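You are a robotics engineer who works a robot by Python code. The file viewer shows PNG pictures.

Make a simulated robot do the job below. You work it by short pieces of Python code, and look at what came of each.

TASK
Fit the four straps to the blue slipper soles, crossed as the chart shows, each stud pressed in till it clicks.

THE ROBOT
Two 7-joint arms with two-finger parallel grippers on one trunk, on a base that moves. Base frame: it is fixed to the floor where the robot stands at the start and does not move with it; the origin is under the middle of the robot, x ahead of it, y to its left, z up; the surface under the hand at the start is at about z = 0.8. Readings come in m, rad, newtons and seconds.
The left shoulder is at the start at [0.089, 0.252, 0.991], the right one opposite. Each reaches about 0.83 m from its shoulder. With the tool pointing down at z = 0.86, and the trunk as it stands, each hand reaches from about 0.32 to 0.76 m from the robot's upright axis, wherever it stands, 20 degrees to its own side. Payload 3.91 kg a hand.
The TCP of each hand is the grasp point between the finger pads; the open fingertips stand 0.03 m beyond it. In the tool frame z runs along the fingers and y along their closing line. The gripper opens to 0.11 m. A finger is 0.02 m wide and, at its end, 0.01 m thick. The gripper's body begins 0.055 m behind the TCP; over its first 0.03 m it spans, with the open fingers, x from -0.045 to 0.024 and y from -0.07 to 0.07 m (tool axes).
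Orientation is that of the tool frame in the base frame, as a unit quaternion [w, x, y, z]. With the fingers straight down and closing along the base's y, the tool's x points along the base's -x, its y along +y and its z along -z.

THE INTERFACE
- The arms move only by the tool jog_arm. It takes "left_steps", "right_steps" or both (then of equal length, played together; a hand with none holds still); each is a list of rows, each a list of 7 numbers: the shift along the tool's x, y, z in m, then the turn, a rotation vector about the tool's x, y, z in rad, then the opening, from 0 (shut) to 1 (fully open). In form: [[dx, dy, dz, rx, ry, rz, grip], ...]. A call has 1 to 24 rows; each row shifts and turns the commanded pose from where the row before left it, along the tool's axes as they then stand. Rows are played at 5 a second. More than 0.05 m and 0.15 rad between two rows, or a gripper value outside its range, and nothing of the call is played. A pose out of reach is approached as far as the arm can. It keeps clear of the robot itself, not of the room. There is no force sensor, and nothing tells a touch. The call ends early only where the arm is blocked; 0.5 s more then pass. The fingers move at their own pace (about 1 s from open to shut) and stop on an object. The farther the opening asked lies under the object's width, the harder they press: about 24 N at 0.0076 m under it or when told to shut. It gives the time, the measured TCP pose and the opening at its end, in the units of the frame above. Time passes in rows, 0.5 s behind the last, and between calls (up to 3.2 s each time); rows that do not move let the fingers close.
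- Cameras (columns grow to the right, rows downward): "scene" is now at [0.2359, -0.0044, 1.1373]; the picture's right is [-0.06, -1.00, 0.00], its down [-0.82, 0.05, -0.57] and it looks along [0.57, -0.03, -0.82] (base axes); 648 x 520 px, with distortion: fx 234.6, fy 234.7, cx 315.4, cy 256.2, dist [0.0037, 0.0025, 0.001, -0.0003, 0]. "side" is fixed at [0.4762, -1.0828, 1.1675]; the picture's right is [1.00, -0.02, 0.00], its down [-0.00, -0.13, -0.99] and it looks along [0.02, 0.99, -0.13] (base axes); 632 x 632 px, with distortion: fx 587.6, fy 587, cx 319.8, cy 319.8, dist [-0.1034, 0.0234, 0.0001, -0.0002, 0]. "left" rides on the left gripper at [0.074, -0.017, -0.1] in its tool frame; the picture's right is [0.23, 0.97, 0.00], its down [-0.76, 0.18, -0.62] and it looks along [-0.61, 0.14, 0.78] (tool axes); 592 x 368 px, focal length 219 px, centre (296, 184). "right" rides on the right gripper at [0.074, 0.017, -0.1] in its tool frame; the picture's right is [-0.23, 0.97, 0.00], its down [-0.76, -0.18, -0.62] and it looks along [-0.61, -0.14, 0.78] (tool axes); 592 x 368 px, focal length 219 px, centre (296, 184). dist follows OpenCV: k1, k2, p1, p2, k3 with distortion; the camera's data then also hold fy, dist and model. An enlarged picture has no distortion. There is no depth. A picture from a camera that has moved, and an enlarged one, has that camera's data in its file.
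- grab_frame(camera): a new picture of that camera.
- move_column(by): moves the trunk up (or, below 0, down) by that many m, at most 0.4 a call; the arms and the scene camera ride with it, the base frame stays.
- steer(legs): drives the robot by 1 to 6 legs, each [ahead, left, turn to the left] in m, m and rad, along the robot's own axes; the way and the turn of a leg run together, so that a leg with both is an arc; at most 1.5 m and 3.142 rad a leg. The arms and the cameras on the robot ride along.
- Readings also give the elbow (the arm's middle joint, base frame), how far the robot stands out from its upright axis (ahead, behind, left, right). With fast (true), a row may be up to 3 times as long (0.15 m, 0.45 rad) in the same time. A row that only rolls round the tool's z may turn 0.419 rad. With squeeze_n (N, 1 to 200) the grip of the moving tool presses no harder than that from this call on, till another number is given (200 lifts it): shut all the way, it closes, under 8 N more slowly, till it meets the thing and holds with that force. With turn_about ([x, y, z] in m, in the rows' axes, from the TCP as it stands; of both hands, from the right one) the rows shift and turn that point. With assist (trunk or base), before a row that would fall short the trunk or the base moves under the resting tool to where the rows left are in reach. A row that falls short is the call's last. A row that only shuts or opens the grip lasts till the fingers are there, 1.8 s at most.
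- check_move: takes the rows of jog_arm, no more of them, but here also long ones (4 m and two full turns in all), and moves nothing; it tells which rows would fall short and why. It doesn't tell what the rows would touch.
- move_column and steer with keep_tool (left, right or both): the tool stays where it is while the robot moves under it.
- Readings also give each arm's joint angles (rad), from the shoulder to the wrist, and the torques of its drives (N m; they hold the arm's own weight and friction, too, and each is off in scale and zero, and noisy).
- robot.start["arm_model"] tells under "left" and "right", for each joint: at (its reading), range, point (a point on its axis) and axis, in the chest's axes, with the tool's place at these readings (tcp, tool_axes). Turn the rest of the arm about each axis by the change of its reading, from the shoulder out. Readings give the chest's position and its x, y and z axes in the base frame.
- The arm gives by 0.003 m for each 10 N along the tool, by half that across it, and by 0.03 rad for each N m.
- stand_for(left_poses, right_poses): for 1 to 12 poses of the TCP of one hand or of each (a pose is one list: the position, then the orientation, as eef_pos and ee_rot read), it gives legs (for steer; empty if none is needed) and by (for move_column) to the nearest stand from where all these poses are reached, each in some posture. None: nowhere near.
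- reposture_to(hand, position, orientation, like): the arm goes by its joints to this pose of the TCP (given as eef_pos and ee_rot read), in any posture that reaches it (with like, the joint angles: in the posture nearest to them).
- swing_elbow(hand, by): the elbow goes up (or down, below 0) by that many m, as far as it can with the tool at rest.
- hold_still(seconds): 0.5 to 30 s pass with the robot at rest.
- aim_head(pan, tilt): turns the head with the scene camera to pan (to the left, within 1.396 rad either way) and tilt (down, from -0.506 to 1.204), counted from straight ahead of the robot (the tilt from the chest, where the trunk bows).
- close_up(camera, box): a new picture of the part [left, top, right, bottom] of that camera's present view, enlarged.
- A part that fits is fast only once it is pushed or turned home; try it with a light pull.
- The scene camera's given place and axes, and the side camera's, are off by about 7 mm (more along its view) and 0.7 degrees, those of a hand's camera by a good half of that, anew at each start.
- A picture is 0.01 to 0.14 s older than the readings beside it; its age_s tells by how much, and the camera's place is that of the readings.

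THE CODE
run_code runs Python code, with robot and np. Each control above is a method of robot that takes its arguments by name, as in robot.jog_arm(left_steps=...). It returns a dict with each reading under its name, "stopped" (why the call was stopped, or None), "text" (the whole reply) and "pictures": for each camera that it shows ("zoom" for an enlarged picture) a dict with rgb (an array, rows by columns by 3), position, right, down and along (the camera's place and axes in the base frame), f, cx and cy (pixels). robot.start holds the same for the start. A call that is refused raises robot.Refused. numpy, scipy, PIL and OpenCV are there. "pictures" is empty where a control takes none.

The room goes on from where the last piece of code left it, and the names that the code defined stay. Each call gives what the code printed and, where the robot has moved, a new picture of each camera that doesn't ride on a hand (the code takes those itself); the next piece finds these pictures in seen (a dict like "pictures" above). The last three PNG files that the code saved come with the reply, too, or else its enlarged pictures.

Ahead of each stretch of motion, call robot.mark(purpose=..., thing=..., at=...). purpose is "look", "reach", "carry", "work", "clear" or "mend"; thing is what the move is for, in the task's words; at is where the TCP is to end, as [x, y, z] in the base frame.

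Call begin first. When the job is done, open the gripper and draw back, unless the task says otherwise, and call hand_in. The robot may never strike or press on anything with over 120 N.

Request:
begin()

```text
The code runs in /workdir/runs/start0.
time_s: 0.0
left_eef_pos: [0.1234, 0.1956, 0.5603]
left_ee_rot: [0.282, 0.072, 0.955, -0.066]
left_opening: 0.1098
left_joint angles: [-0.717, 0.12, -0.157, 2.429, -0.049, -0.501, 0.003]
left_joint torques: [-6.76, 0.03, -0.56, 6.41, 0.08, 0.77, 0.02]
left_elbow: [-0.2253, 0.2896, 0.8902]
right_eef_pos: [0.3987, -0.1639, 1.068]
right_ee_rot: [0.0, 0.0, 1.0, 0.0]
right_opening: 0.1099
right_joint angles: [2.606, 0.648, -1.189, 1.913, -1.007, 2.011, -1.681]
right_joint torques: [13.75, -1.59, 6.18, -3.33, 0.07, -0.05, -0.11]
right_elbow: [0.3456, -0.4322, 1.115]
trunk travel left (down, up): [-0.25, 0.264]
robot x, y, heading: [-0.0016, 0.0031, 0.001]
stands out: [0.449, 0.321, 0.344, 0.503]
chest position: [0.0737, 0.0002, 1.003]
chest axes: [[0.8068, 0.0, -0.5908], [0.0, 1.0, 0.0], [0.5908, 0.0, 0.8068]]
head pan, tilt: [-0.058, 0.96]
at 0 s; pictures: scene, side
```

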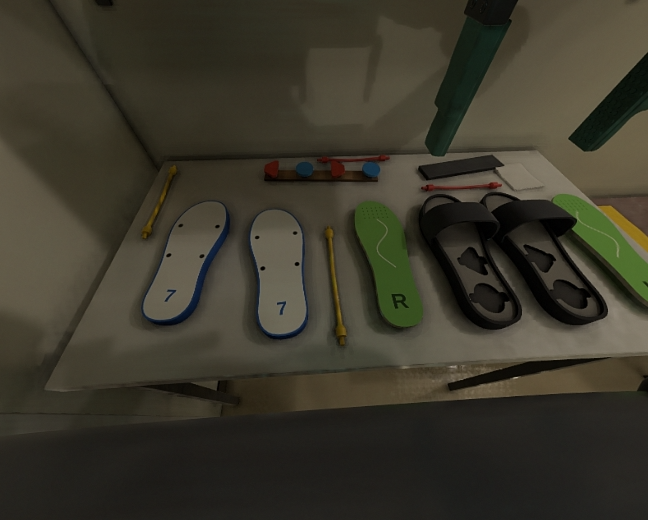

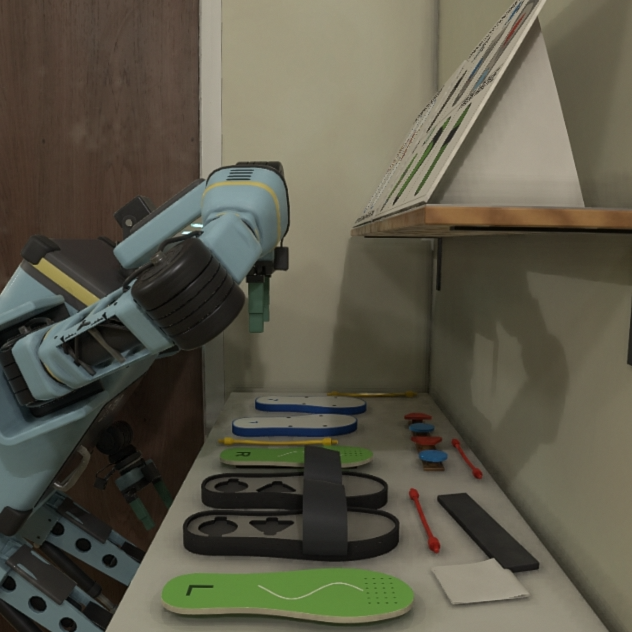

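```python
import json
print(robot.start.keys())
print(robot.start['text'])
print(robot.start['arm_model'])
for k,v in robot.start['pictures'].items():
    print(k,{a:b for a,b in v.items() if a!='rgb'})
from PIL import Image
def save(p,name): Image.fromarray(p['rgb']).save(name)
r=robot.close_up(camera='scene',box=[120,150,360,350]); print(r['text']); z1=r['pictures']['zoom']; save(z1,'z1.png')
print({a:b for a,b in z1.items() if a!='rgb'}, z1['rgb'].shape)
r=robot.close_up(camera='scene',box=[300,130,520,240]); z2=r['pictures']['zoom']; save(z2,'z2.png')
```

```text
dict_keys(['stopped', 'text', 'time_s', 'left_eef_pos', 'left_ee_rot', 'left_opening', 'left_joint angles', 'left_joint torques', 'left_elbow', 'right_eef_pos', 'right_ee_rot', 'right_opening', 'right_joint angles', 'right_joint torques', 'right_elbow', 'trunk travel left (down, up)', 'robot x, y, heading', 'stands out', 'chest position', 'chest axes', 'head pan, tilt', 'pictures', 'arm_model'])
time_s: 0.0
left_eef_pos: [0.1234, 0.1956, 0.5603]
left_ee_rot: [0.282, 0.072, 0.955, -0.066]
left_opening: 0.1098
left_joint angles: [-0.717, 0.12, -0.157, 2.429, -0.049, -0.501, 0.003]
left_joint torques: [-6.76, 0.03, -0.56, 6.41, 0.08, 0.77, 0.02]
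left_elbow: [-0.2253, 0.2896, 0.8902]
right_eef_pos: [0.3987, -0.1639, 1.068]
right_ee_rot: [0.0, 0.0, 1.0, 0.0]
right_opening: 0.1099
right_joint angles: [2.606, 0.648, -1.189, 1.913, -1.007, 2.011, -1.681]
right_joint torques: [13.75, -1.59, 6.18, -3.33, 0.07, -0.05, -0.11]
right_elbow: [0.3456, -0.4322, 1.115]
trunk travel left (down, up): [-0.25, 0.264]
robot x, y, heading: [-0.0016, 0.0031, 0.001]
stands out: [0.449, 0.321, 0.344, 0.503]
chest position: [0.0737, 0.0002, 1.003]
chest axes: [[0.8068, 0.0, -0.5908], [0.0, 1.0, 0.0], [0.5908, 0.0, 0.8068]]
head pan, tilt: [-0.058, 0.96]
{'left': {'at': [-0.71681, 0.12113, -0.15638, 2.4288, -0.04957, -0.50056, 0.00314], 'range': [[-1.15192, 2.96706], [-0.40143, 2.56563], [-2.56563, 2.56563], [0.03491, 2.51327], [-2.86234, 2.86234], [-2.00713, 2.00713], [-3.00197, 3.00197]], 'point': [[0.02, 0.182, 0.0], [0.02, 0.252, 0.0], [-0.0451, 0.2641, -0.0747], [-0.1751, 0.2876, -0.269], [-0.0757, 0.2675, -0.2857], [0.1274, 0.2273, -0.258], [0.178, 0.2183, -0.2777]], 'axis': [[0.0, -1.0, 0.0], [0.7539, 0.0, -0.657], [0.6522, -0.1208, 0.7484], [-0.1959, -0.9806, 0.0124], [-0.9723, 0.1925, -0.1325], [-0.1893, -0.9812, -0.0367], [-0.9188, 0.1638, 0.3591]], 'slides': [False, False, False, False, False, False, False], 'tcp': [0.302, 0.1962, -0.3262], 'tool_axes': [[-0.347, 0.0987, -0.9327], [0.1882, 0.9815, 0.0338], [0.9188, -0.1638, -0.3591]]}, 'right': {'at': [2.60647, 0.64717, -1.18805, 1.91323, -1.00636, 2.00992, -1.68145], 'range': [[-1.15192, 2.96706], [-0.40143, 2.56563], [-2.56563, 2.56563], [0.03491, 2.51327], [-2.86234, 2.86234], [-2.00713, 2.00713], [-3.00197, 3.00197]], 'point': [[0.02, -0.182, 0.0], [0.02, -0.252, 0.0], [0.0606, -0.3122, 0.0685], [0.1543, -0.4305, 0.2485], [0.1486, -0.3516, 0.3142], [0.113, -0.1637, 0.3982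], [0.1455, -0.1637, 0.3539]], 'axis': [[0.0, -1.0, 0.0], [0.8602, 0.0, -0.5099], [0.4068, -0.603, 0.6863], [-0.9128, -0.298, 0.2792], [-0.1706, 0.8995, 0.4022], [-0.8018, 0.1105, -0.5873], [0.591, 0.0, -0.8067]], 'slides': [False, False, False, False, False, False, False], 'tcp': [0.2253, -0.1637, 0.245], 'tool_axes': [[-0.8067, 0.0, -0.591], [0.0, 1.0, 0.0], [0.591, 0.0, -0.8067]]}}
scene {'position': array([ 0.2359, -0.0044,  1.1373]), 'right': array([-0.0571, -0.9984,  0.    ]), 'down': array([-0.8175,  0.0468, -0.574 ]), 'along': array([ 0.573 , -0.0328, -0.8189]), 'f': 234.6, 'cx': 315.4, 'cy': 256.2, 'fy': 234.7, 'dist': array([ 0.0037,  0.0025,  0.001 , -0.0003,  0.    ]), 'model': 'radial', 'age_s': 0.026}
right {'position': array([ 0.3261, -0.147 ,  1.1685]), 'right': array([ 0.2269,  0.9739, -0.0013]), 'down': array([ 0.7614, -0.1766,  0.6238]), 'along': array([ 0.6073, -0.1426, -0.7816]), 'f': 218.8, 'cx': 296.0, 'cy': 184.0, 'age_s': 0.044}
left {'position': array([0.0073, 0.2035, 0.6064]), 'right': array([-0.0216,  0.9784, -0.2054]), 'down': array([0.3337, 0.2008, 0.9211]), 'along': array([ 0.9425, -0.0485, -0.3308]), 'f': 218.8, 'cx': 296.0, 'cy': 184.0, 'age_s': 0.036}
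side {'position': array([ 0.4762, -1.0828,  1.1675]), 'right': array([ 0.9999, -0.0173,  0.    ]), 'down': array([-0.0022, -0.1253, -0.9921]), 'along': array([ 0.0171,  0.992 , -0.1253]), 'f': 587.6, 'cx': 319.8, 'cy': 319.8, 'fy': 587.0, 'dist': array([-1.034e-01,  2.340e-02,  1.000e-04, -2.000e-04,  0.000e+00]), 'model': 'radial', 'age_s': 0.073}
2.60 times; it has an f, cx and cy of its own
{'position': array([ 0.2359, -0.0044,  1.1373]), 'right': array([-0.0571, -0.9984,  0.    ]), 'down': array([-0.8175,  0.0468, -0.574 ]), 'along': array([ 0.573 , -0.0328, -0.8189]), 'f': 610.3, 'cx': 518.9, 'cy': 276.2, 'age_s': 0.026} (520, 648, 3)
at 0 s; pictures: z1.png, z2.png
```

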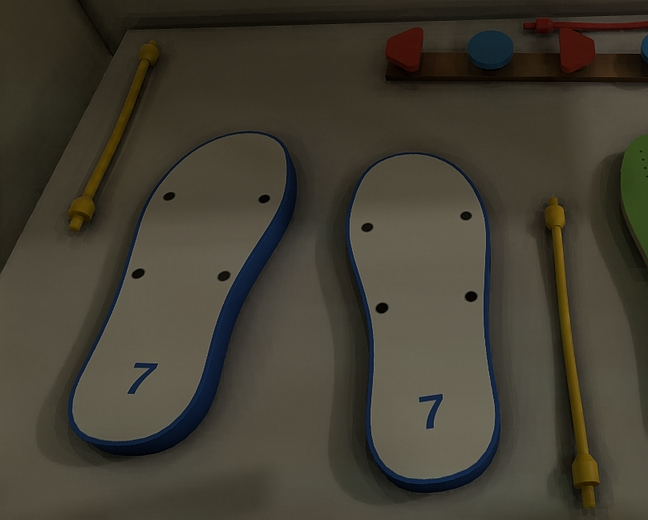

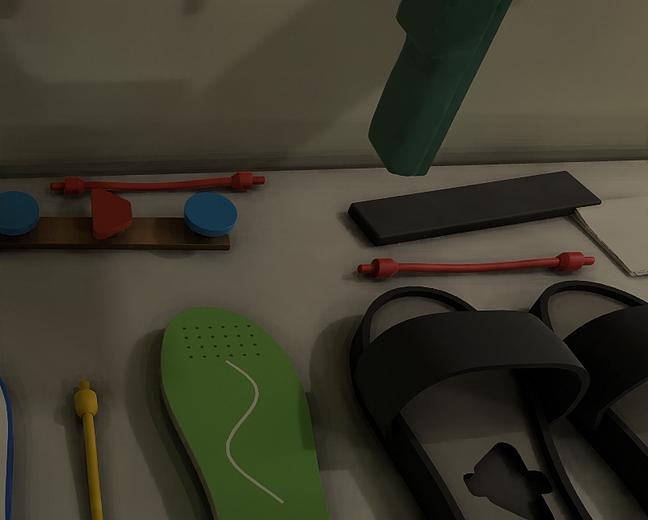

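```python
robot.mark(purpose="look", thing="chart", at=[0.3987,-0.1639,1.068])
r=robot.aim_head(pan=0.0, tilt=-0.5)
print(r['text'])
print({k:{a:b for a,b in v.items() if a!='rgb'} for k,v in r['pictures'].items()})
```

```text
time_s: 2.0
left_eef_pos: [0.1234, 0.1956, 0.5603]
left_ee_rot: [0.282, 0.072, 0.955, -0.066]
left_opening: 0.1098
left_joint angles: [-0.717, 0.12, -0.157, 2.429, -0.049, -0.501, 0.003]
left_joint torques: [-6.64, 0.01, -0.53, 6.48, 0.06, 0.79, 0.0]
left_elbow: [-0.2253, 0.2896, 0.8902]
right_eef_pos: [0.3987, -0.1639, 1.068]
right_ee_rot: [0.0, 0.0, 1.0, 0.0]
right_opening: 0.1099
right_joint angles: [2.606, 0.648, -1.189, 1.913, -1.007, 2.011, -1.681]
right_joint torques: [13.82, -1.57, 6.31, -3.26, 0.07, -0.06, -0.13]
right_elbow: [0.3456, -0.4322, 1.115]
trunk travel left (down, up): [-0.25, 0.264]
robot x, y, heading: [-0.0016, 0.0031, 0.001]
stands out: [0.449, 0.321, 0.344, 0.503]
chest position: [0.0737, 0.0002, 1.003]
chest axes: [[0.8068, 0.0, -0.5908], [0.0, 1.0, 0.0], [0.5908, 0.0, 0.8068]]
head pan, tilt: [0.0, -0.499]
{}
at 2 s; pictures: scene, side
```

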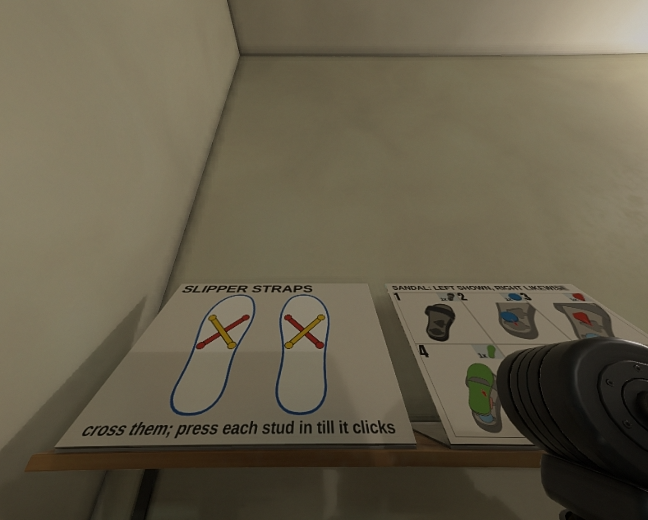

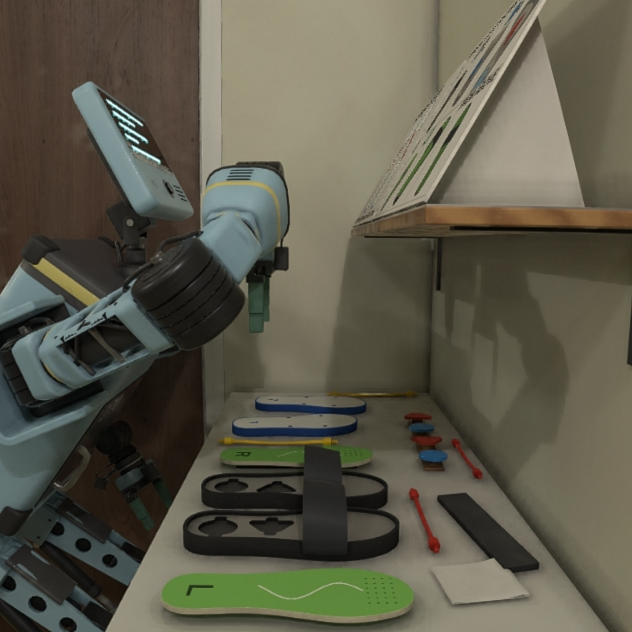

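```python
r=robot.close_up(camera='scene',box=[60,270,420,460]); save(r['pictures']['zoom'],'c1.png'); cz=r['pictures']['zoom']
r=robot.close_up(camera='scene',box=[175,295,275,375]); save(r['pictures']['zoom'],'c2.png')
r=robot.close_up(camera='scene',box=[255,295,355,375]); save(r['pictures']['zoom'],'c3.png')
print({a:b for a,b in seen['scene'].items() if a!='rgb'})
```

```text
{'position': array([0.2334, 0.    , 1.2722]), 'right': array([-1.e-04, -1.e+00,  0.e+00]), 'down': array([ 0.4781,  0.    , -0.8783]), 'along': array([ 8.783e-01, -1.000e-04,  4.781e-01]), 'f': 234.6, 'cx': 315.4, 'cy': 256.2, 'fy': 234.7, 'dist': array([ 0.0037,  0.0025,  0.001 , -0.0003,  0.    ]), 'model': 'radial', 'age_s': 0.028}
at 2 s; pictures: c1.png, c2.png, c3.png
```

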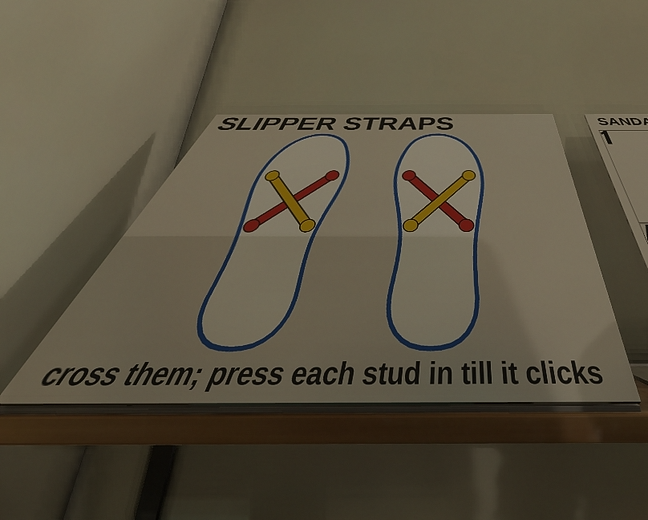

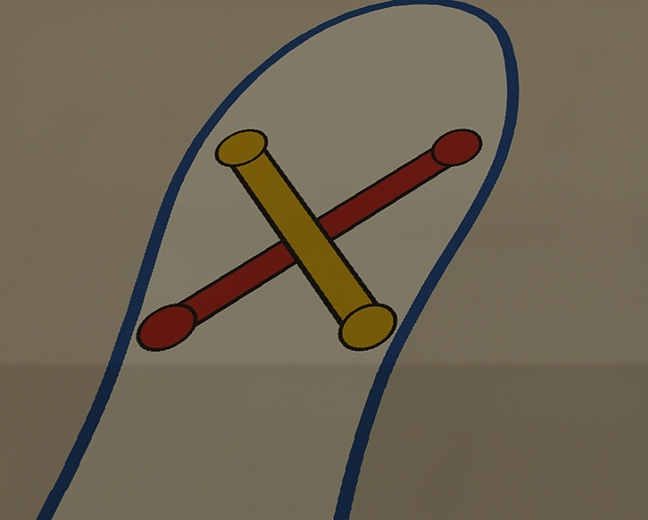

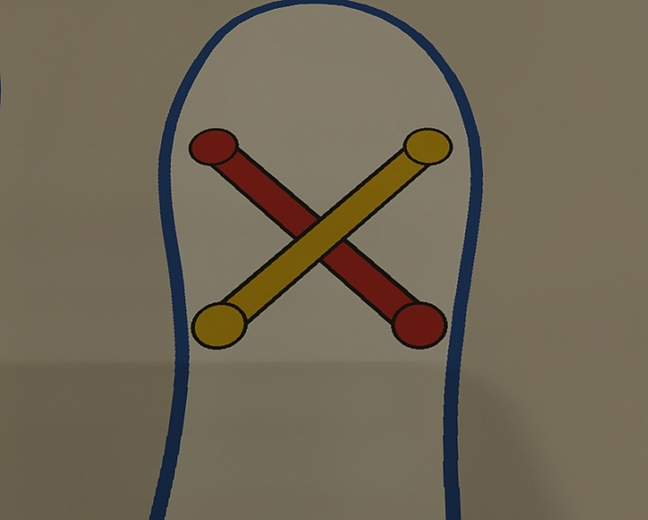

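```python
chart_pic=seen['scene']
robot.mark(purpose="look", thing="blue slipper soles and straps", at=[0.3987,-0.1639,1.068])
r=robot.aim_head(pan=0.2, tilt=0.9)
import cv2
from scipy.spatial.transform import Rotation as Rot
def camR(p): 
    R=np.stack([p['right'],p['down'],p['along']],1)
    u,s,vt=np.linalg.svd(R); return u@vt
def K(p): return np.array([[p['f'],0,p['cx']],[0,p.get('fy',p['f']),p['cy']],[0,0,1.]])
def proj(p,X):
    X=np.atleast_2d(np.array(X,float)); Xc=(X-p['position'])@camR(p)
    uv,_=cv2.projectPoints(Xc,np.zeros(3),np.zeros(3),K(p),np.array(p.get('dist',np.zeros(5)),float))
    return uv.reshape(-1,2)
def ray(p,uv):
    n=cv2.undistortPoints(np.array([[uv]],float),K(p),np.array(p.get('dist',np.zeros(5)),float)).ravel()
    d=camR(p)@np.array([n[0],n[1],1.]); return d/np.linalg.norm(d)
def onz(p,uv,z):
    d=ray(p,uv); return p['position']+d*(z-p['position'][2])/d[2]
def tri(obs):
    A=np.zeros((3,3));b=np.zeros(3)
    for p,uv in obs:
        d=ray(p,uv);M=np.eye(3)-np.outer(d,d);A+=M;b+=M@p['position']
    X=np.linalg.solve(A,b)
    return X,[float(np.linalg.norm(np.cross(X-p['position'],ray(p,uv)))) for p,uv in obs]
def bright(rgb,g=1.0):
    x=rgb.astype(float); m=np.percentile(x,99.5); return (255*np.clip(x/m,0,1)**0.8).astype(np.uint8)
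def zoom(cam,box,name=None):
    p=robot.close_up(camera=cam,box=[int(round(b)) for b in box])['pictures']['zoom']
    if name: Image.fromarray(bright(p['rgb'])).save(name)
    return p
sd1=zoom('side',[215,370,445,480],'a.png')
sd2=zoom('side',[390,400,560,570],'b.png')
```

```text
at 4 s; pictures: scene, side, a.png, b.png
```

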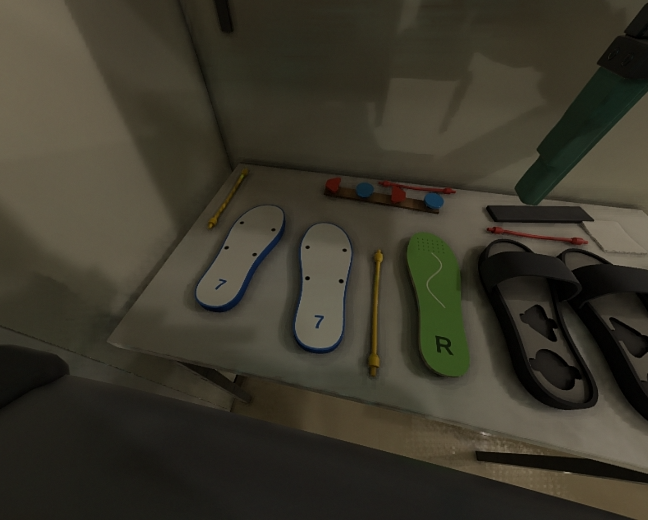

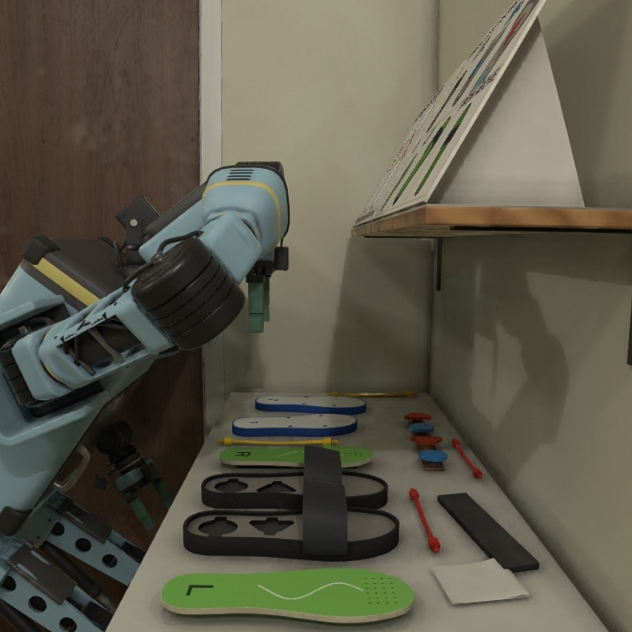

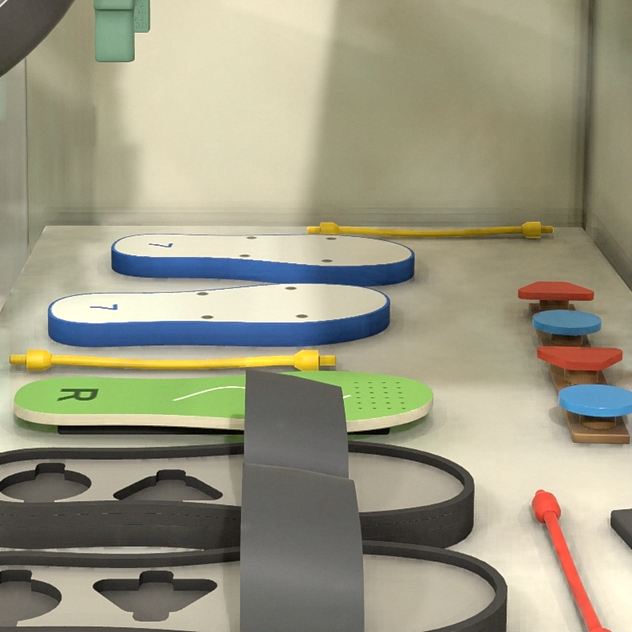

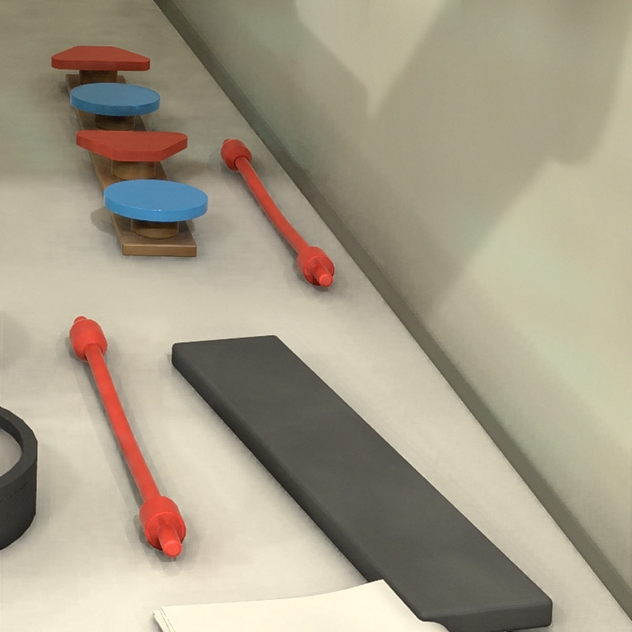

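```python
S1=seen['scene']; print({a:b for a,b in S1.items() if a!='rgb'})
scA=zoom('scene',[190,195,310,315],'a.png')
scB=zoom('scene',[275,215,395,385],'b.png')
R0=robot.grab_frame(camera='right')['pictures']['right']; Image.fromarray(bright(R0['rgb'])).save('c.png')
```

```text
{'position': array([0.2381, 0.016 , 1.1418]), 'right': array([ 0.199, -0.98 ,  0.   ]), 'down': array([-0.7687, -0.1561, -0.6203]), 'along': array([ 0.6079,  0.1235, -0.7843]), 'f': 234.6, 'cx': 315.4, 'cy': 256.2, 'fy': 234.7, 'dist': array([ 0.0037,  0.0025,  0.001 , -0.0003,  0.    ]), 'model': 'radial', 'age_s': 0.023}
at 4 s; pictures: a.png, b.png, c.png
```

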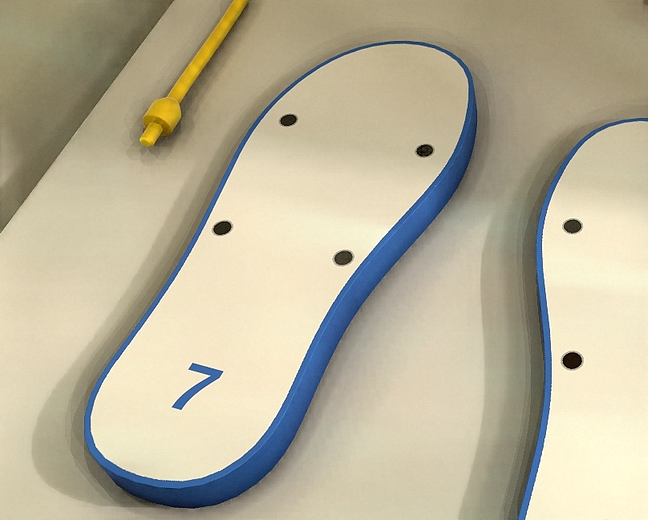

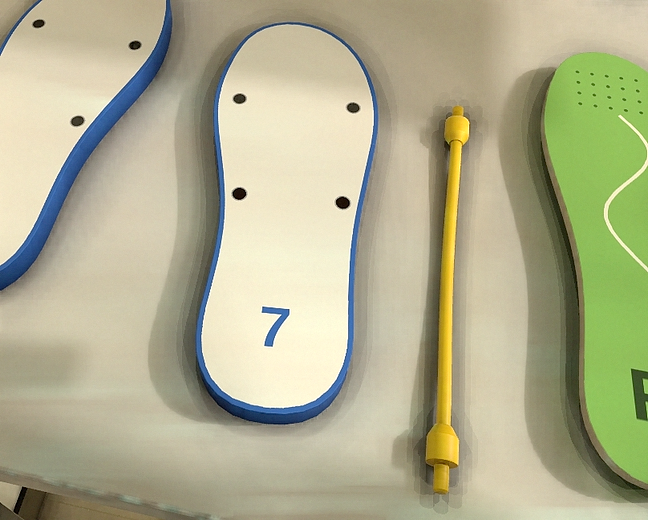

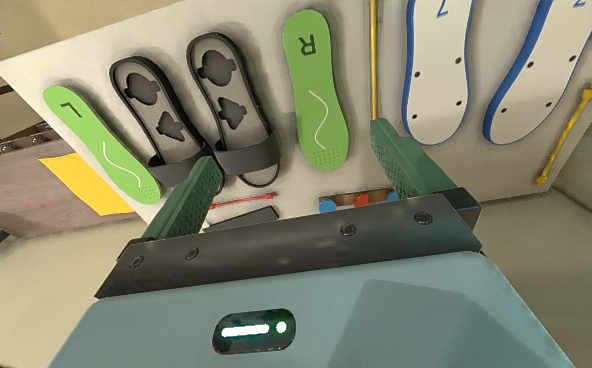

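```python
def dark_center(p,uv,rad=20,show=False):
    g=p['rgb'].astype(float).mean(2); u,v=int(round(uv[0])),int(round(uv[1]))
    x0,x1,y0,y1=max(u-rad,0),min(u+rad+1,g.shape[1]),max(v-rad,0),min(v+rad+1,g.shape[0])
    w=g[y0:y1,x0:x1]; bg=np.percentile(w,70); 
    rgb=p['rgb'][y0:y1,x0:x1].astype(float)
    blue=(rgb[...,2]>rgb[...,0]*1.25+4)
    lo=np.percentile(w[~blue],1)
    m=((w<(bg*0.6+lo*0.4))&~blue).astype(np.uint8)
    n,lab,st,cen=cv2.connectedComponentsWithStats(m)
    best=None
    for i in range(1,n):
        if st[i,4]<6: continue
        d=np.hypot(cen[i][0]+x0-uv[0],cen[i][1]+y0-uv[1])
        if best is None or d<best[0]: best=(d,i)
    if best is None: return None
    i=best[1]
    return np.array([cen[i][0]+x0,cen[i][1]+y0]),st[i,2:5]
obs={}
for n,uv in dict(A_fl=(288,120),A_fr=(424,150),A_rl=(222,228),A_rr=(343,258)).items():
    obs[n]=[(scA,dark_center(scA,uv)[0])]
for n,uv in dict(B_fl=(239,98),B_fr=(353,107),B_rl=(239,193),B_rr=(343,202)).items():
    obs[n]=[(scB,dark_center(scB,uv)[0])]
for n,uv in dict(A_fl=(331,238),A_fr=(328,260),A_rl=(251,238),A_rr=(244,256),B_fl=(290,288),B_fr=(301,316),B_rl=(202,293),B_rr=(207,317)).items():
    obs[n].append((sd1,dark_center(sd1,uv,9)[0]))
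for n in obs: print(n,*tri(obs[n]))
rz=zoom('right',[400,20,592,140],'a.png')
yA=zoom('scene',[195,160,275,240],'b.png')
rr=zoom('scene',[365,160,465,220],'c.png')
rr2=zoom('scene',[480,210,595,260])
```

```text
A_fl [0.53537184 0.22181565 0.82499281] [0.0008944473608946795, 0.0008944473608946973]
A_fr [0.5294176  0.15633787 0.82438106] [0.0011554700480509259, 0.0011554700480507511]
A_rl [0.46864176 0.22206938 0.82726322] [0.0009031725500303363, 0.0009031725500301675]
A_rr [0.46411131 0.16893504 0.82553395] [0.001599192969963545, 0.001599192969963619]
B_fl [0.49982588 0.08370353 0.82366284] [0.0017727469686147962, 0.0017727469686149749]
B_fr [0.50659595 0.01821122 0.82279589] [0.002003104618472165, 0.0020031046184722226]
B_rl [0.43465354 0.06913113 0.82456262] [0.00249832007909758, 0.00249832007909748]
B_rr [0.44019719 0.01537774 0.82355326] [0.0027575490482339014, 0.0027575490482339977]
at 4 s; pictures: a.png, b.png, c.png
```

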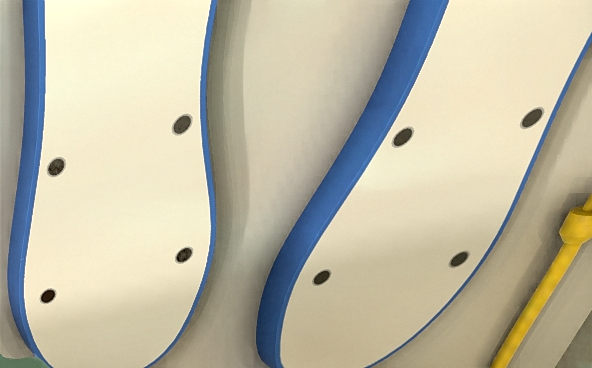

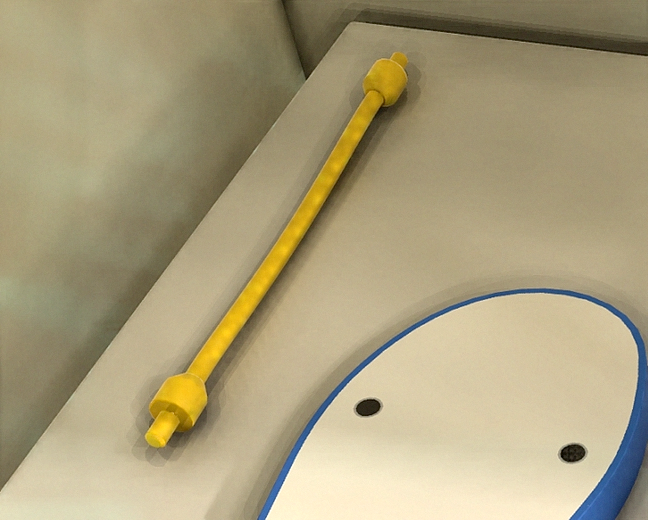

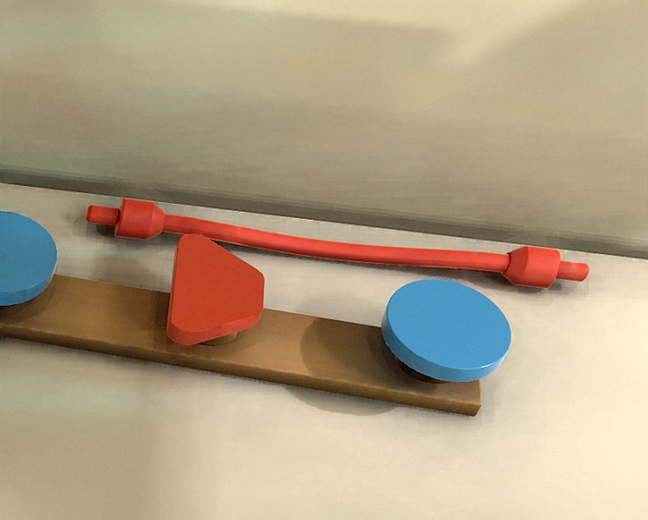

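```python
for n,uv in dict(A_fl=(459,259),A_fr=(321,277),A_rl=(532,117),A_rr=(402,136),B_fl=(183,254),B_fr=(48,296),B_rl=(182,124),B_rr=(56,167)).items():
    obs[n].append((rz,dark_center(rz,uv,16)[0]))
for n in obs: 
    print(n,np.round(tri(obs[n])[0],4),np.round(tri(obs[n])[1],4),'sc+R',np.round(tri([obs[n][0],obs[n][2]])[0],4),'sd+R',np.round(tri(obs[n][1:])[0],4))
def ortho(p,z,xr,yr,res=0.001):
    xs=np.arange(xr[1],xr[0],-res); ys=np.arange(yr[1],yr[0],-res)
    X,Y=np.meshgrid(xs,ys,indexing='ij'); P=np.stack([X.ravel(),Y.ravel(),np.full(X.size,z)],1)
    uv=proj(p,P).astype(np.float32).reshape(X.shape+(2,))
    return cv2.remap(p['rgb'],uv[...,0],uv[...,1],cv2.INTER_CUBIC)
o=bright(ortho(robot.start['pictures']['scene'],0.807,(0.2,0.85),(-0.5,0.45)))
for x in np.arange(0.2,0.85,0.1):
    r_=int(round((0.85-x)*1000)); cv2.line(o,(0,r_),(o.shape[1],r_),(0,255,255),1); cv2.putText(o,'%.1f'%x,(0,r_-2),0,0.4,(0,255,255))
for y in np.arange(-0.5,0.45,0.1):
    c_=int(round((0.45-y)*1000)); cv2.line(o,(c_,0),(c_,o.shape[0]),(0,255,255),1); cv2.putText(o,'%.1f'%y,(c_+2,12),0,0.4,(0,255,255))
Image.fromarray(o).save('a.png')
# rectify the chart
cp=chart_pic
src=np.float32([[218,114],[553,114],[640,402],[0,404]]); dst=np.float32([[20,20],[620,20],[620,620],[20,620]])
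Image.fromarray(bright(cv2.warpPerspective(cz['rgb'],cv2.getPerspectiveTransform(src,dst),(640,640)))).save('b.png')
o2=bright(ortho(z1,0.824,(0.3,0.62),(-0.03,0.29),0.0005)); Image.fromarray(o2).save('c.png')
```

```text
A_fl [0.5336 0.2184 0.8235] [0.0045 0.0019 0.0063] sc+R [0.536  0.2214 0.819 ] sd+R [0.5316 0.2113 0.8249]
A_fr [0.5279 0.153  0.823 ] [0.0046 0.0015 0.006 ] sc+R [0.5313 0.156  0.8175] sd+R [0.5258 0.1464 0.8245]
A_rl [0.4671 0.2183 0.826 ] [0.0046 0.0018 0.0062] sc+R [0.47   0.2229 0.8195] sd+R [0.4654 0.2093 0.8284]
A_rr [0.4628 0.1655 0.8243] [0.0049 0.001  0.0058] sc+R [0.466  0.1692 0.8181] sd+R [0.461  0.1577 0.8264]
B_fl [0.4987 0.0803 0.8225] [0.005  0.0009 0.0056] sc+R [0.5029 0.0828 0.8159] sd+R [0.4965 0.074  0.8242]
B_fr [0.5056 0.0147 0.8218] [0.0052 0.0009 0.0054] sc+R [0.5103 0.0161 0.8149] sd+R [0.5033 0.0092 0.8233]
B_rl [0.4338 0.0655 0.8235] [0.0056 0.0013 0.0055] sc+R [0.4378 0.0682 0.8159] sd+R [0.4318 0.0586 0.8257]
B_rr [0.4395 0.0117 0.8226] [0.0057 0.0016 0.0052] sc+R [0.4439 0.0133 0.815 ] sd+R [0.4374 0.0057 0.8246]
at 4 s; pictures: a.png, b.png, c.png
```

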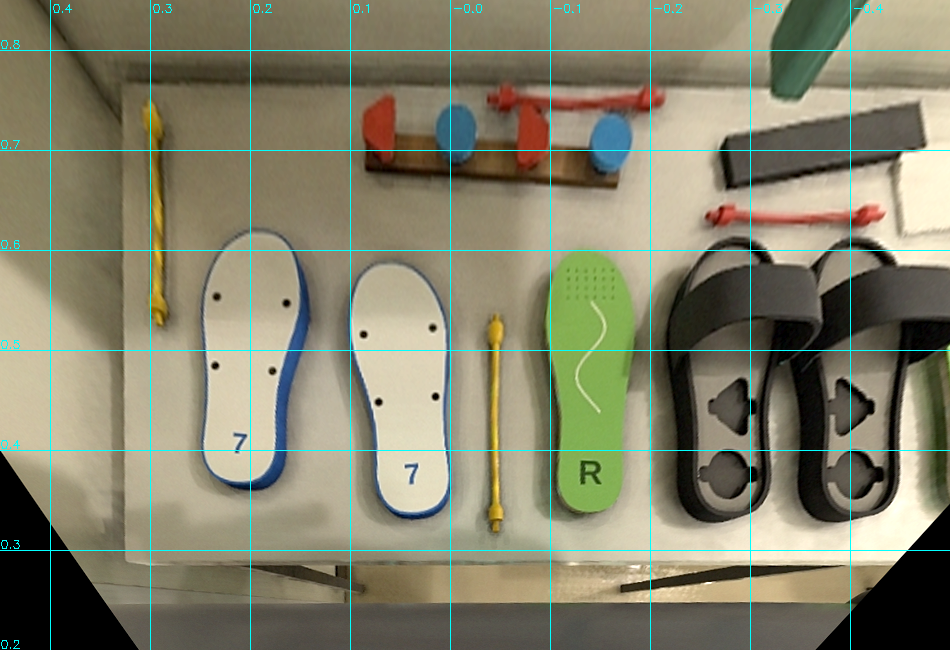

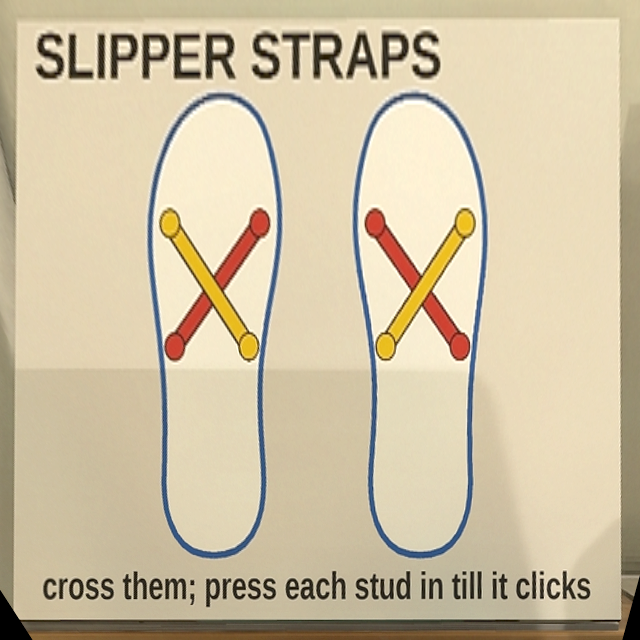

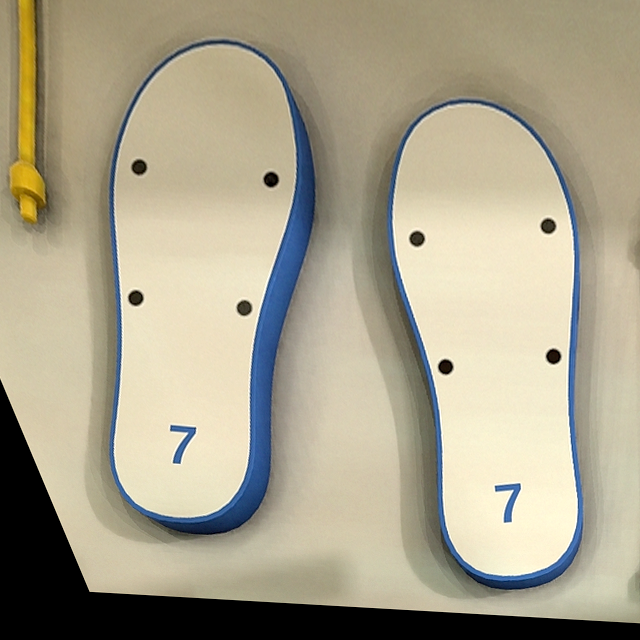

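```python
g1=zoom('side',[205,230,315,340],'a.png')
g2=zoom('scene',[490,20,648,220],'b.png')
g3=zoom('right',[340,100,500,260],'c.png')
print(g1['f'],g2['f'],g3['f'])
```

```text
3352.7 615.1 503.2
at 4 s; pictures: a.png, b.png, c.png
```

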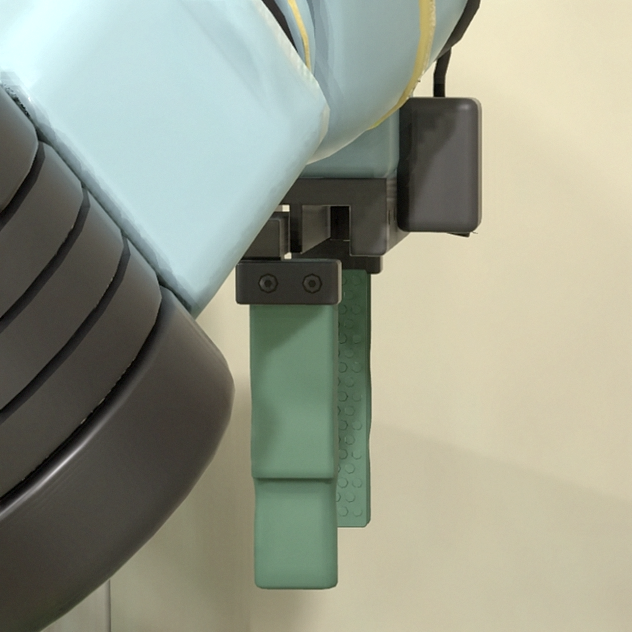

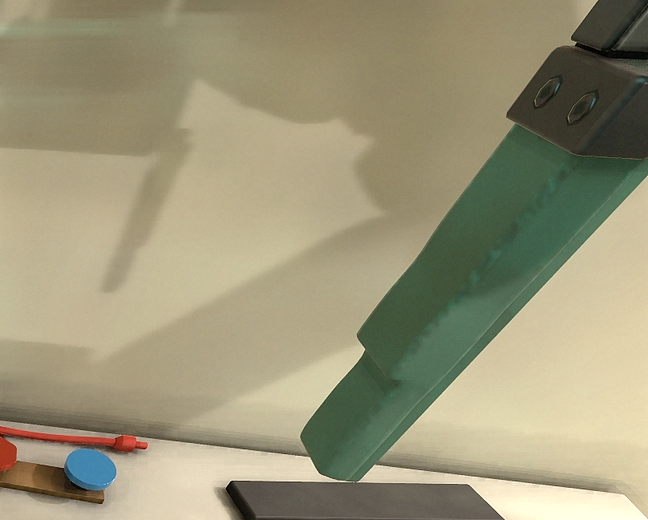

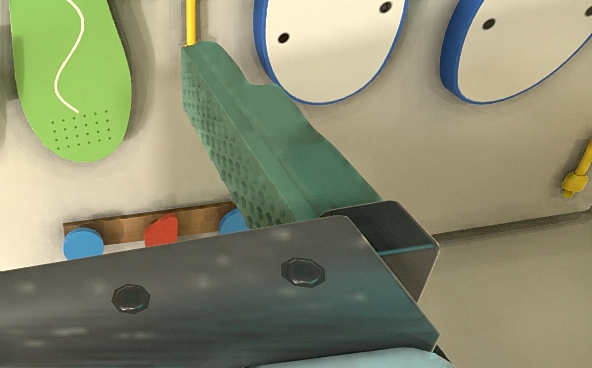

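```python
s1=zoom('scene',[345,335,405,385],'a.png')
s2=zoom('side',[210,400,310,470],'b.png')
L0=robot.grab_frame(camera='left')['pictures']['left']; Image.fromarray(bright(L0['rgb'])).save('c.png')
print(s1['f'],s2['f'])
```

```text
2451.4 3671.1
at 4 s; pictures: a.png, b.png, c.png
```

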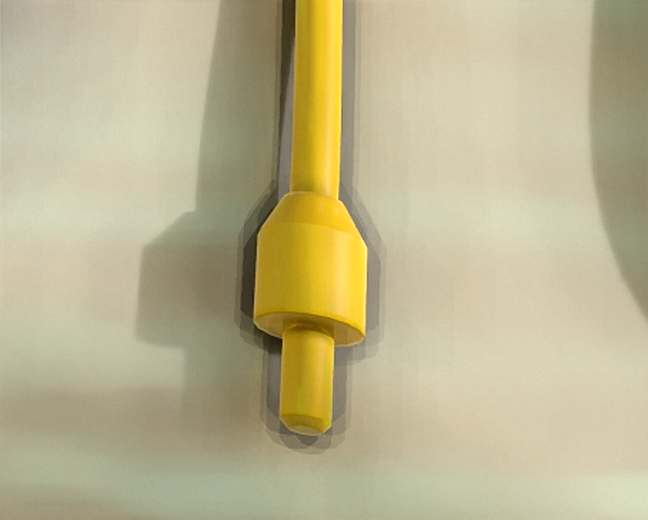

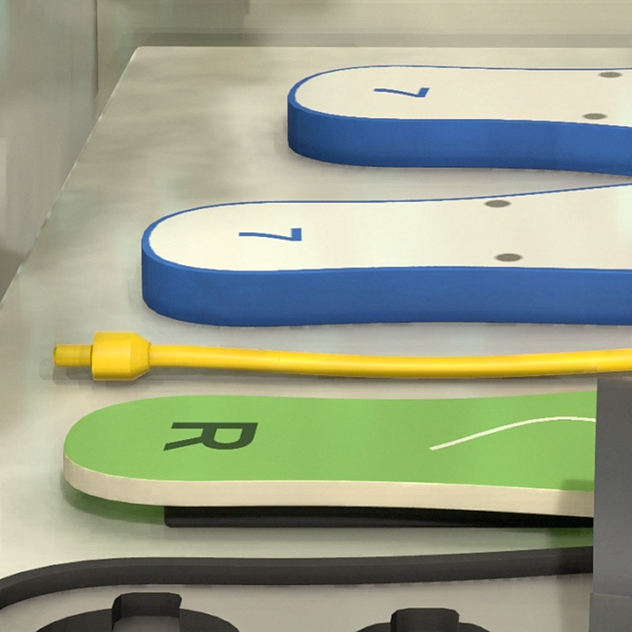

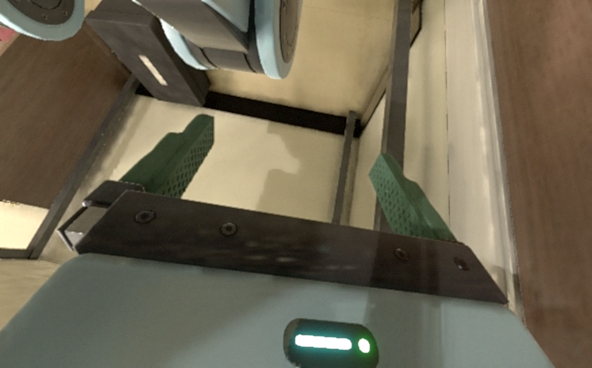

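```python
w1=zoom('side',[380,350,480,450],'a.png')
w2=zoom('scene',[195,125,285,205],'b.png')
w3=zoom('side',[420,420,510,510],'c.png')
```

```text
at 4 s; pictures: a.png, b.png, c.png
```

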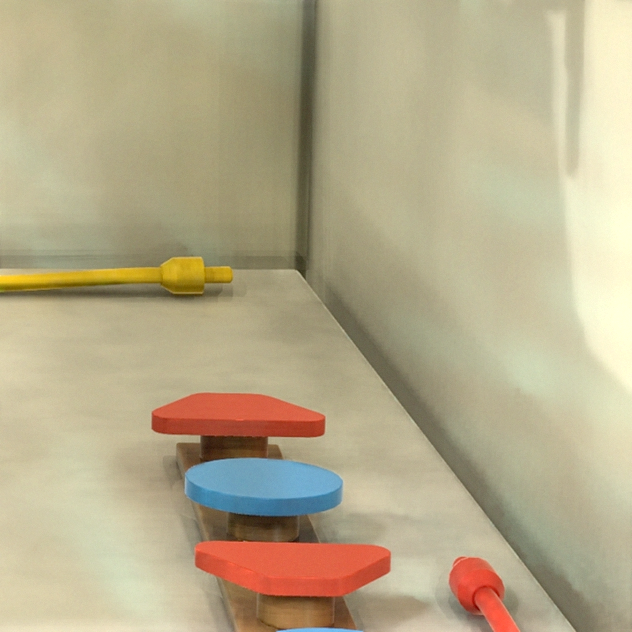

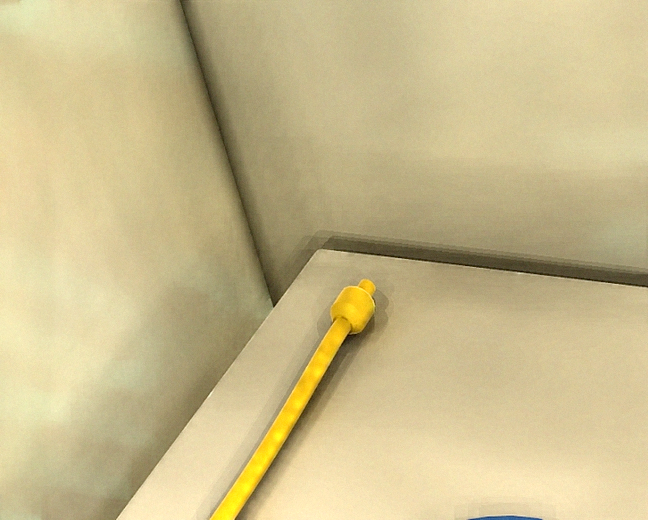

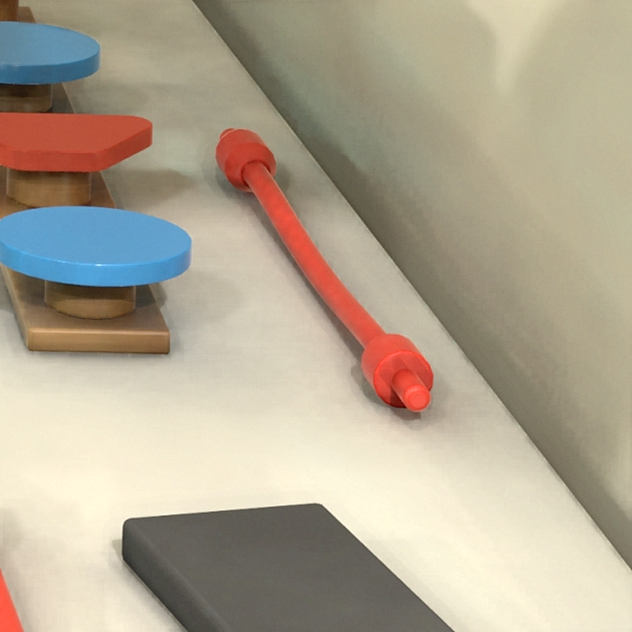

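```python
print('table far-left',tri([(w1,(296,269)),(w2,(318,249))]))
print('table near-left',tri([(s2,(133,47)),(S1,(107,341))]))
print('Y1 far tip',tri([(w1,(232,274)),(w2,(368,285))]))
print('R1 right tip',tri([(w3,(417,398)),(rr,(588,272))]))
print('Y2 near tip',tri([(s2,(53,355)),(s1,(305,421))]))
# wall corner: vertical line
def plane(p,a,b): 
    n=np.cross(ray(p,a),ray(p,b)); n/=np.linalg.norm(n); return n,n@p['position']
sideP=seen['side']
n1,d1=plane(w1,(309,10),(304,250)); n2,d2=plane(w2,(180,0),(273,303))
for z in (0.8,1.0): print('corner',np.linalg.solve(np.array([n1,n2,[0,0,1]]),[d1,d2,z]))
print('ceiling corner ray', onz(chart_pic,(240,55),2.4),onz(chart_pic,(240,55),2.5))
Image.fromarray(bright(rr2['rgb'])).save('a.png')
sh=zoom('side',[340,170,480,310],'b.png')
```

```text
table far-left (array([0.76780548, 0.33078413, 0.80501584]), [1.354098572978628e-05, 1.3540985729506127e-05])
table near-left (array([0.28568477, 0.31841915, 0.8130698 ]), [0.003859660608676632, 0.003859660608676797])
Y1 far tip (array([0.73539129, 0.2943186 , 0.81249903]), [1.0641886015958646e-06, 1.0641886016748646e-06])
R1 right tip (array([ 0.74519334, -0.21155135,  0.80755925]), [0.0016924919241774286, 0.0016924919241771625])
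Y2 near tip (array([ 0.3126083 , -0.04389   ,  0.81304317]), [0.005477501804430607, 0.005477501804430687])
corner [0.77805989 0.36540748 0.8       ]
corner [0.77733245 0.36475114 1.        ]
ceiling corner ray [0.66406843 0.29359387 2.4       ] [0.70225502 0.31962631 2.5       ]
at 4 s; pictures: a.png, b.png
```

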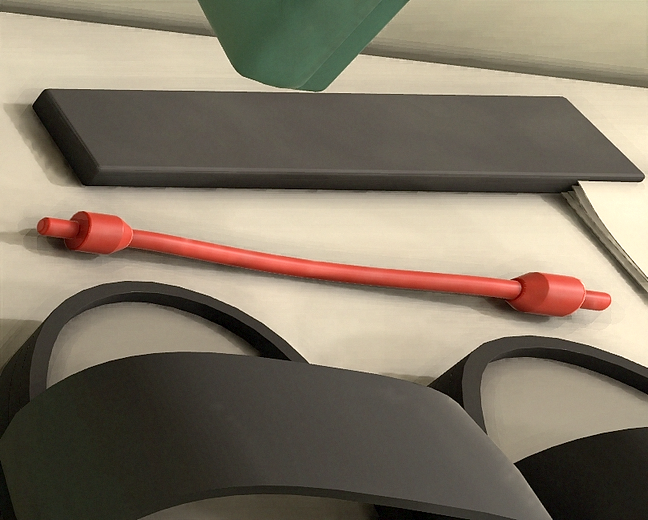

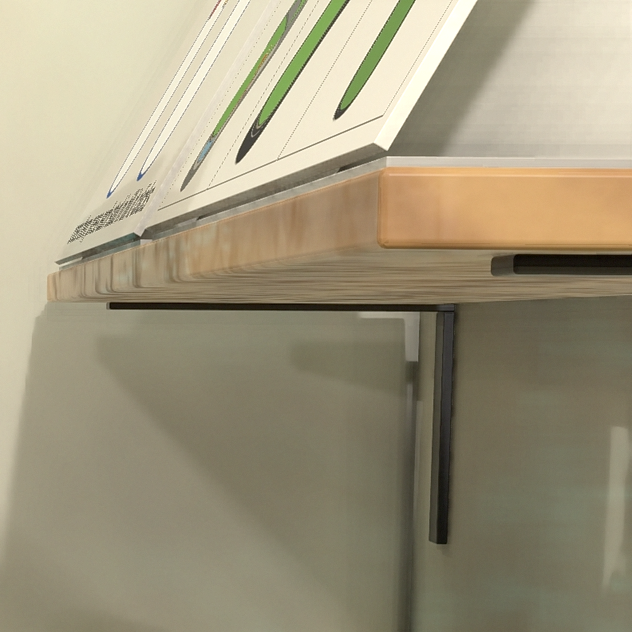

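```python
im=cv2.resize(bright(L0['rgb']),None,fx=2,fy=2,interpolation=cv2.INTER_CUBIC)[::-1,::-1]
Image.fromarray(im).save('a.png')
sb=zoom('side',[0,330,300,632],'b.png')
def pose_of(r,h='right'):
    q=r[h+'_ee_rot']; return np.array(r[h+'_eef_pos'],float),Rot.from_quat([q[1],q[2],q[3],q[0]]).as_matrix()
p0,Rt0=pose_of(robot.start)
def on_tool_plane(p,uv,tp,tR,ax,val):
    o=tR.T@(p['position']-tp); d=tR.T@ray(p,uv); return o+d*(val-o[ax])/d[ax]
for uv in [(94,297),(482,251),(126,247),(441,194),(50,367),(76,302),(478,253),(543,367),(112,266)]:
    print(uv,np.round(on_tool_plane(R0,uv,p0,Rt0,0,0.024),4))
print(robot.start['right_eef_pos'], type(robot.start['right_eef_pos']))
```

```text
(94, 297) [ 0.024  -0.0527 -0.0723]
(482, 251) [ 0.024   0.0466 -0.0727]
(126, 247) [ 0.024  -0.0541 -0.0556]
(441, 194) [ 0.024   0.0472 -0.0543]
(50, 367) [ 0.024  -0.0512 -0.0878]
(76, 302) [ 0.024  -0.058  -0.0732]
(478, 253) [ 0.024   0.0456 -0.073 ]
(543, 367) [ 0.024   0.0431 -0.092 ]
(112, 266) [ 0.024  -0.0543 -0.0626]
[0.3987, -0.1639, 1.068] <class 'list'>
at 4 s; pictures: a.png, b.png
```

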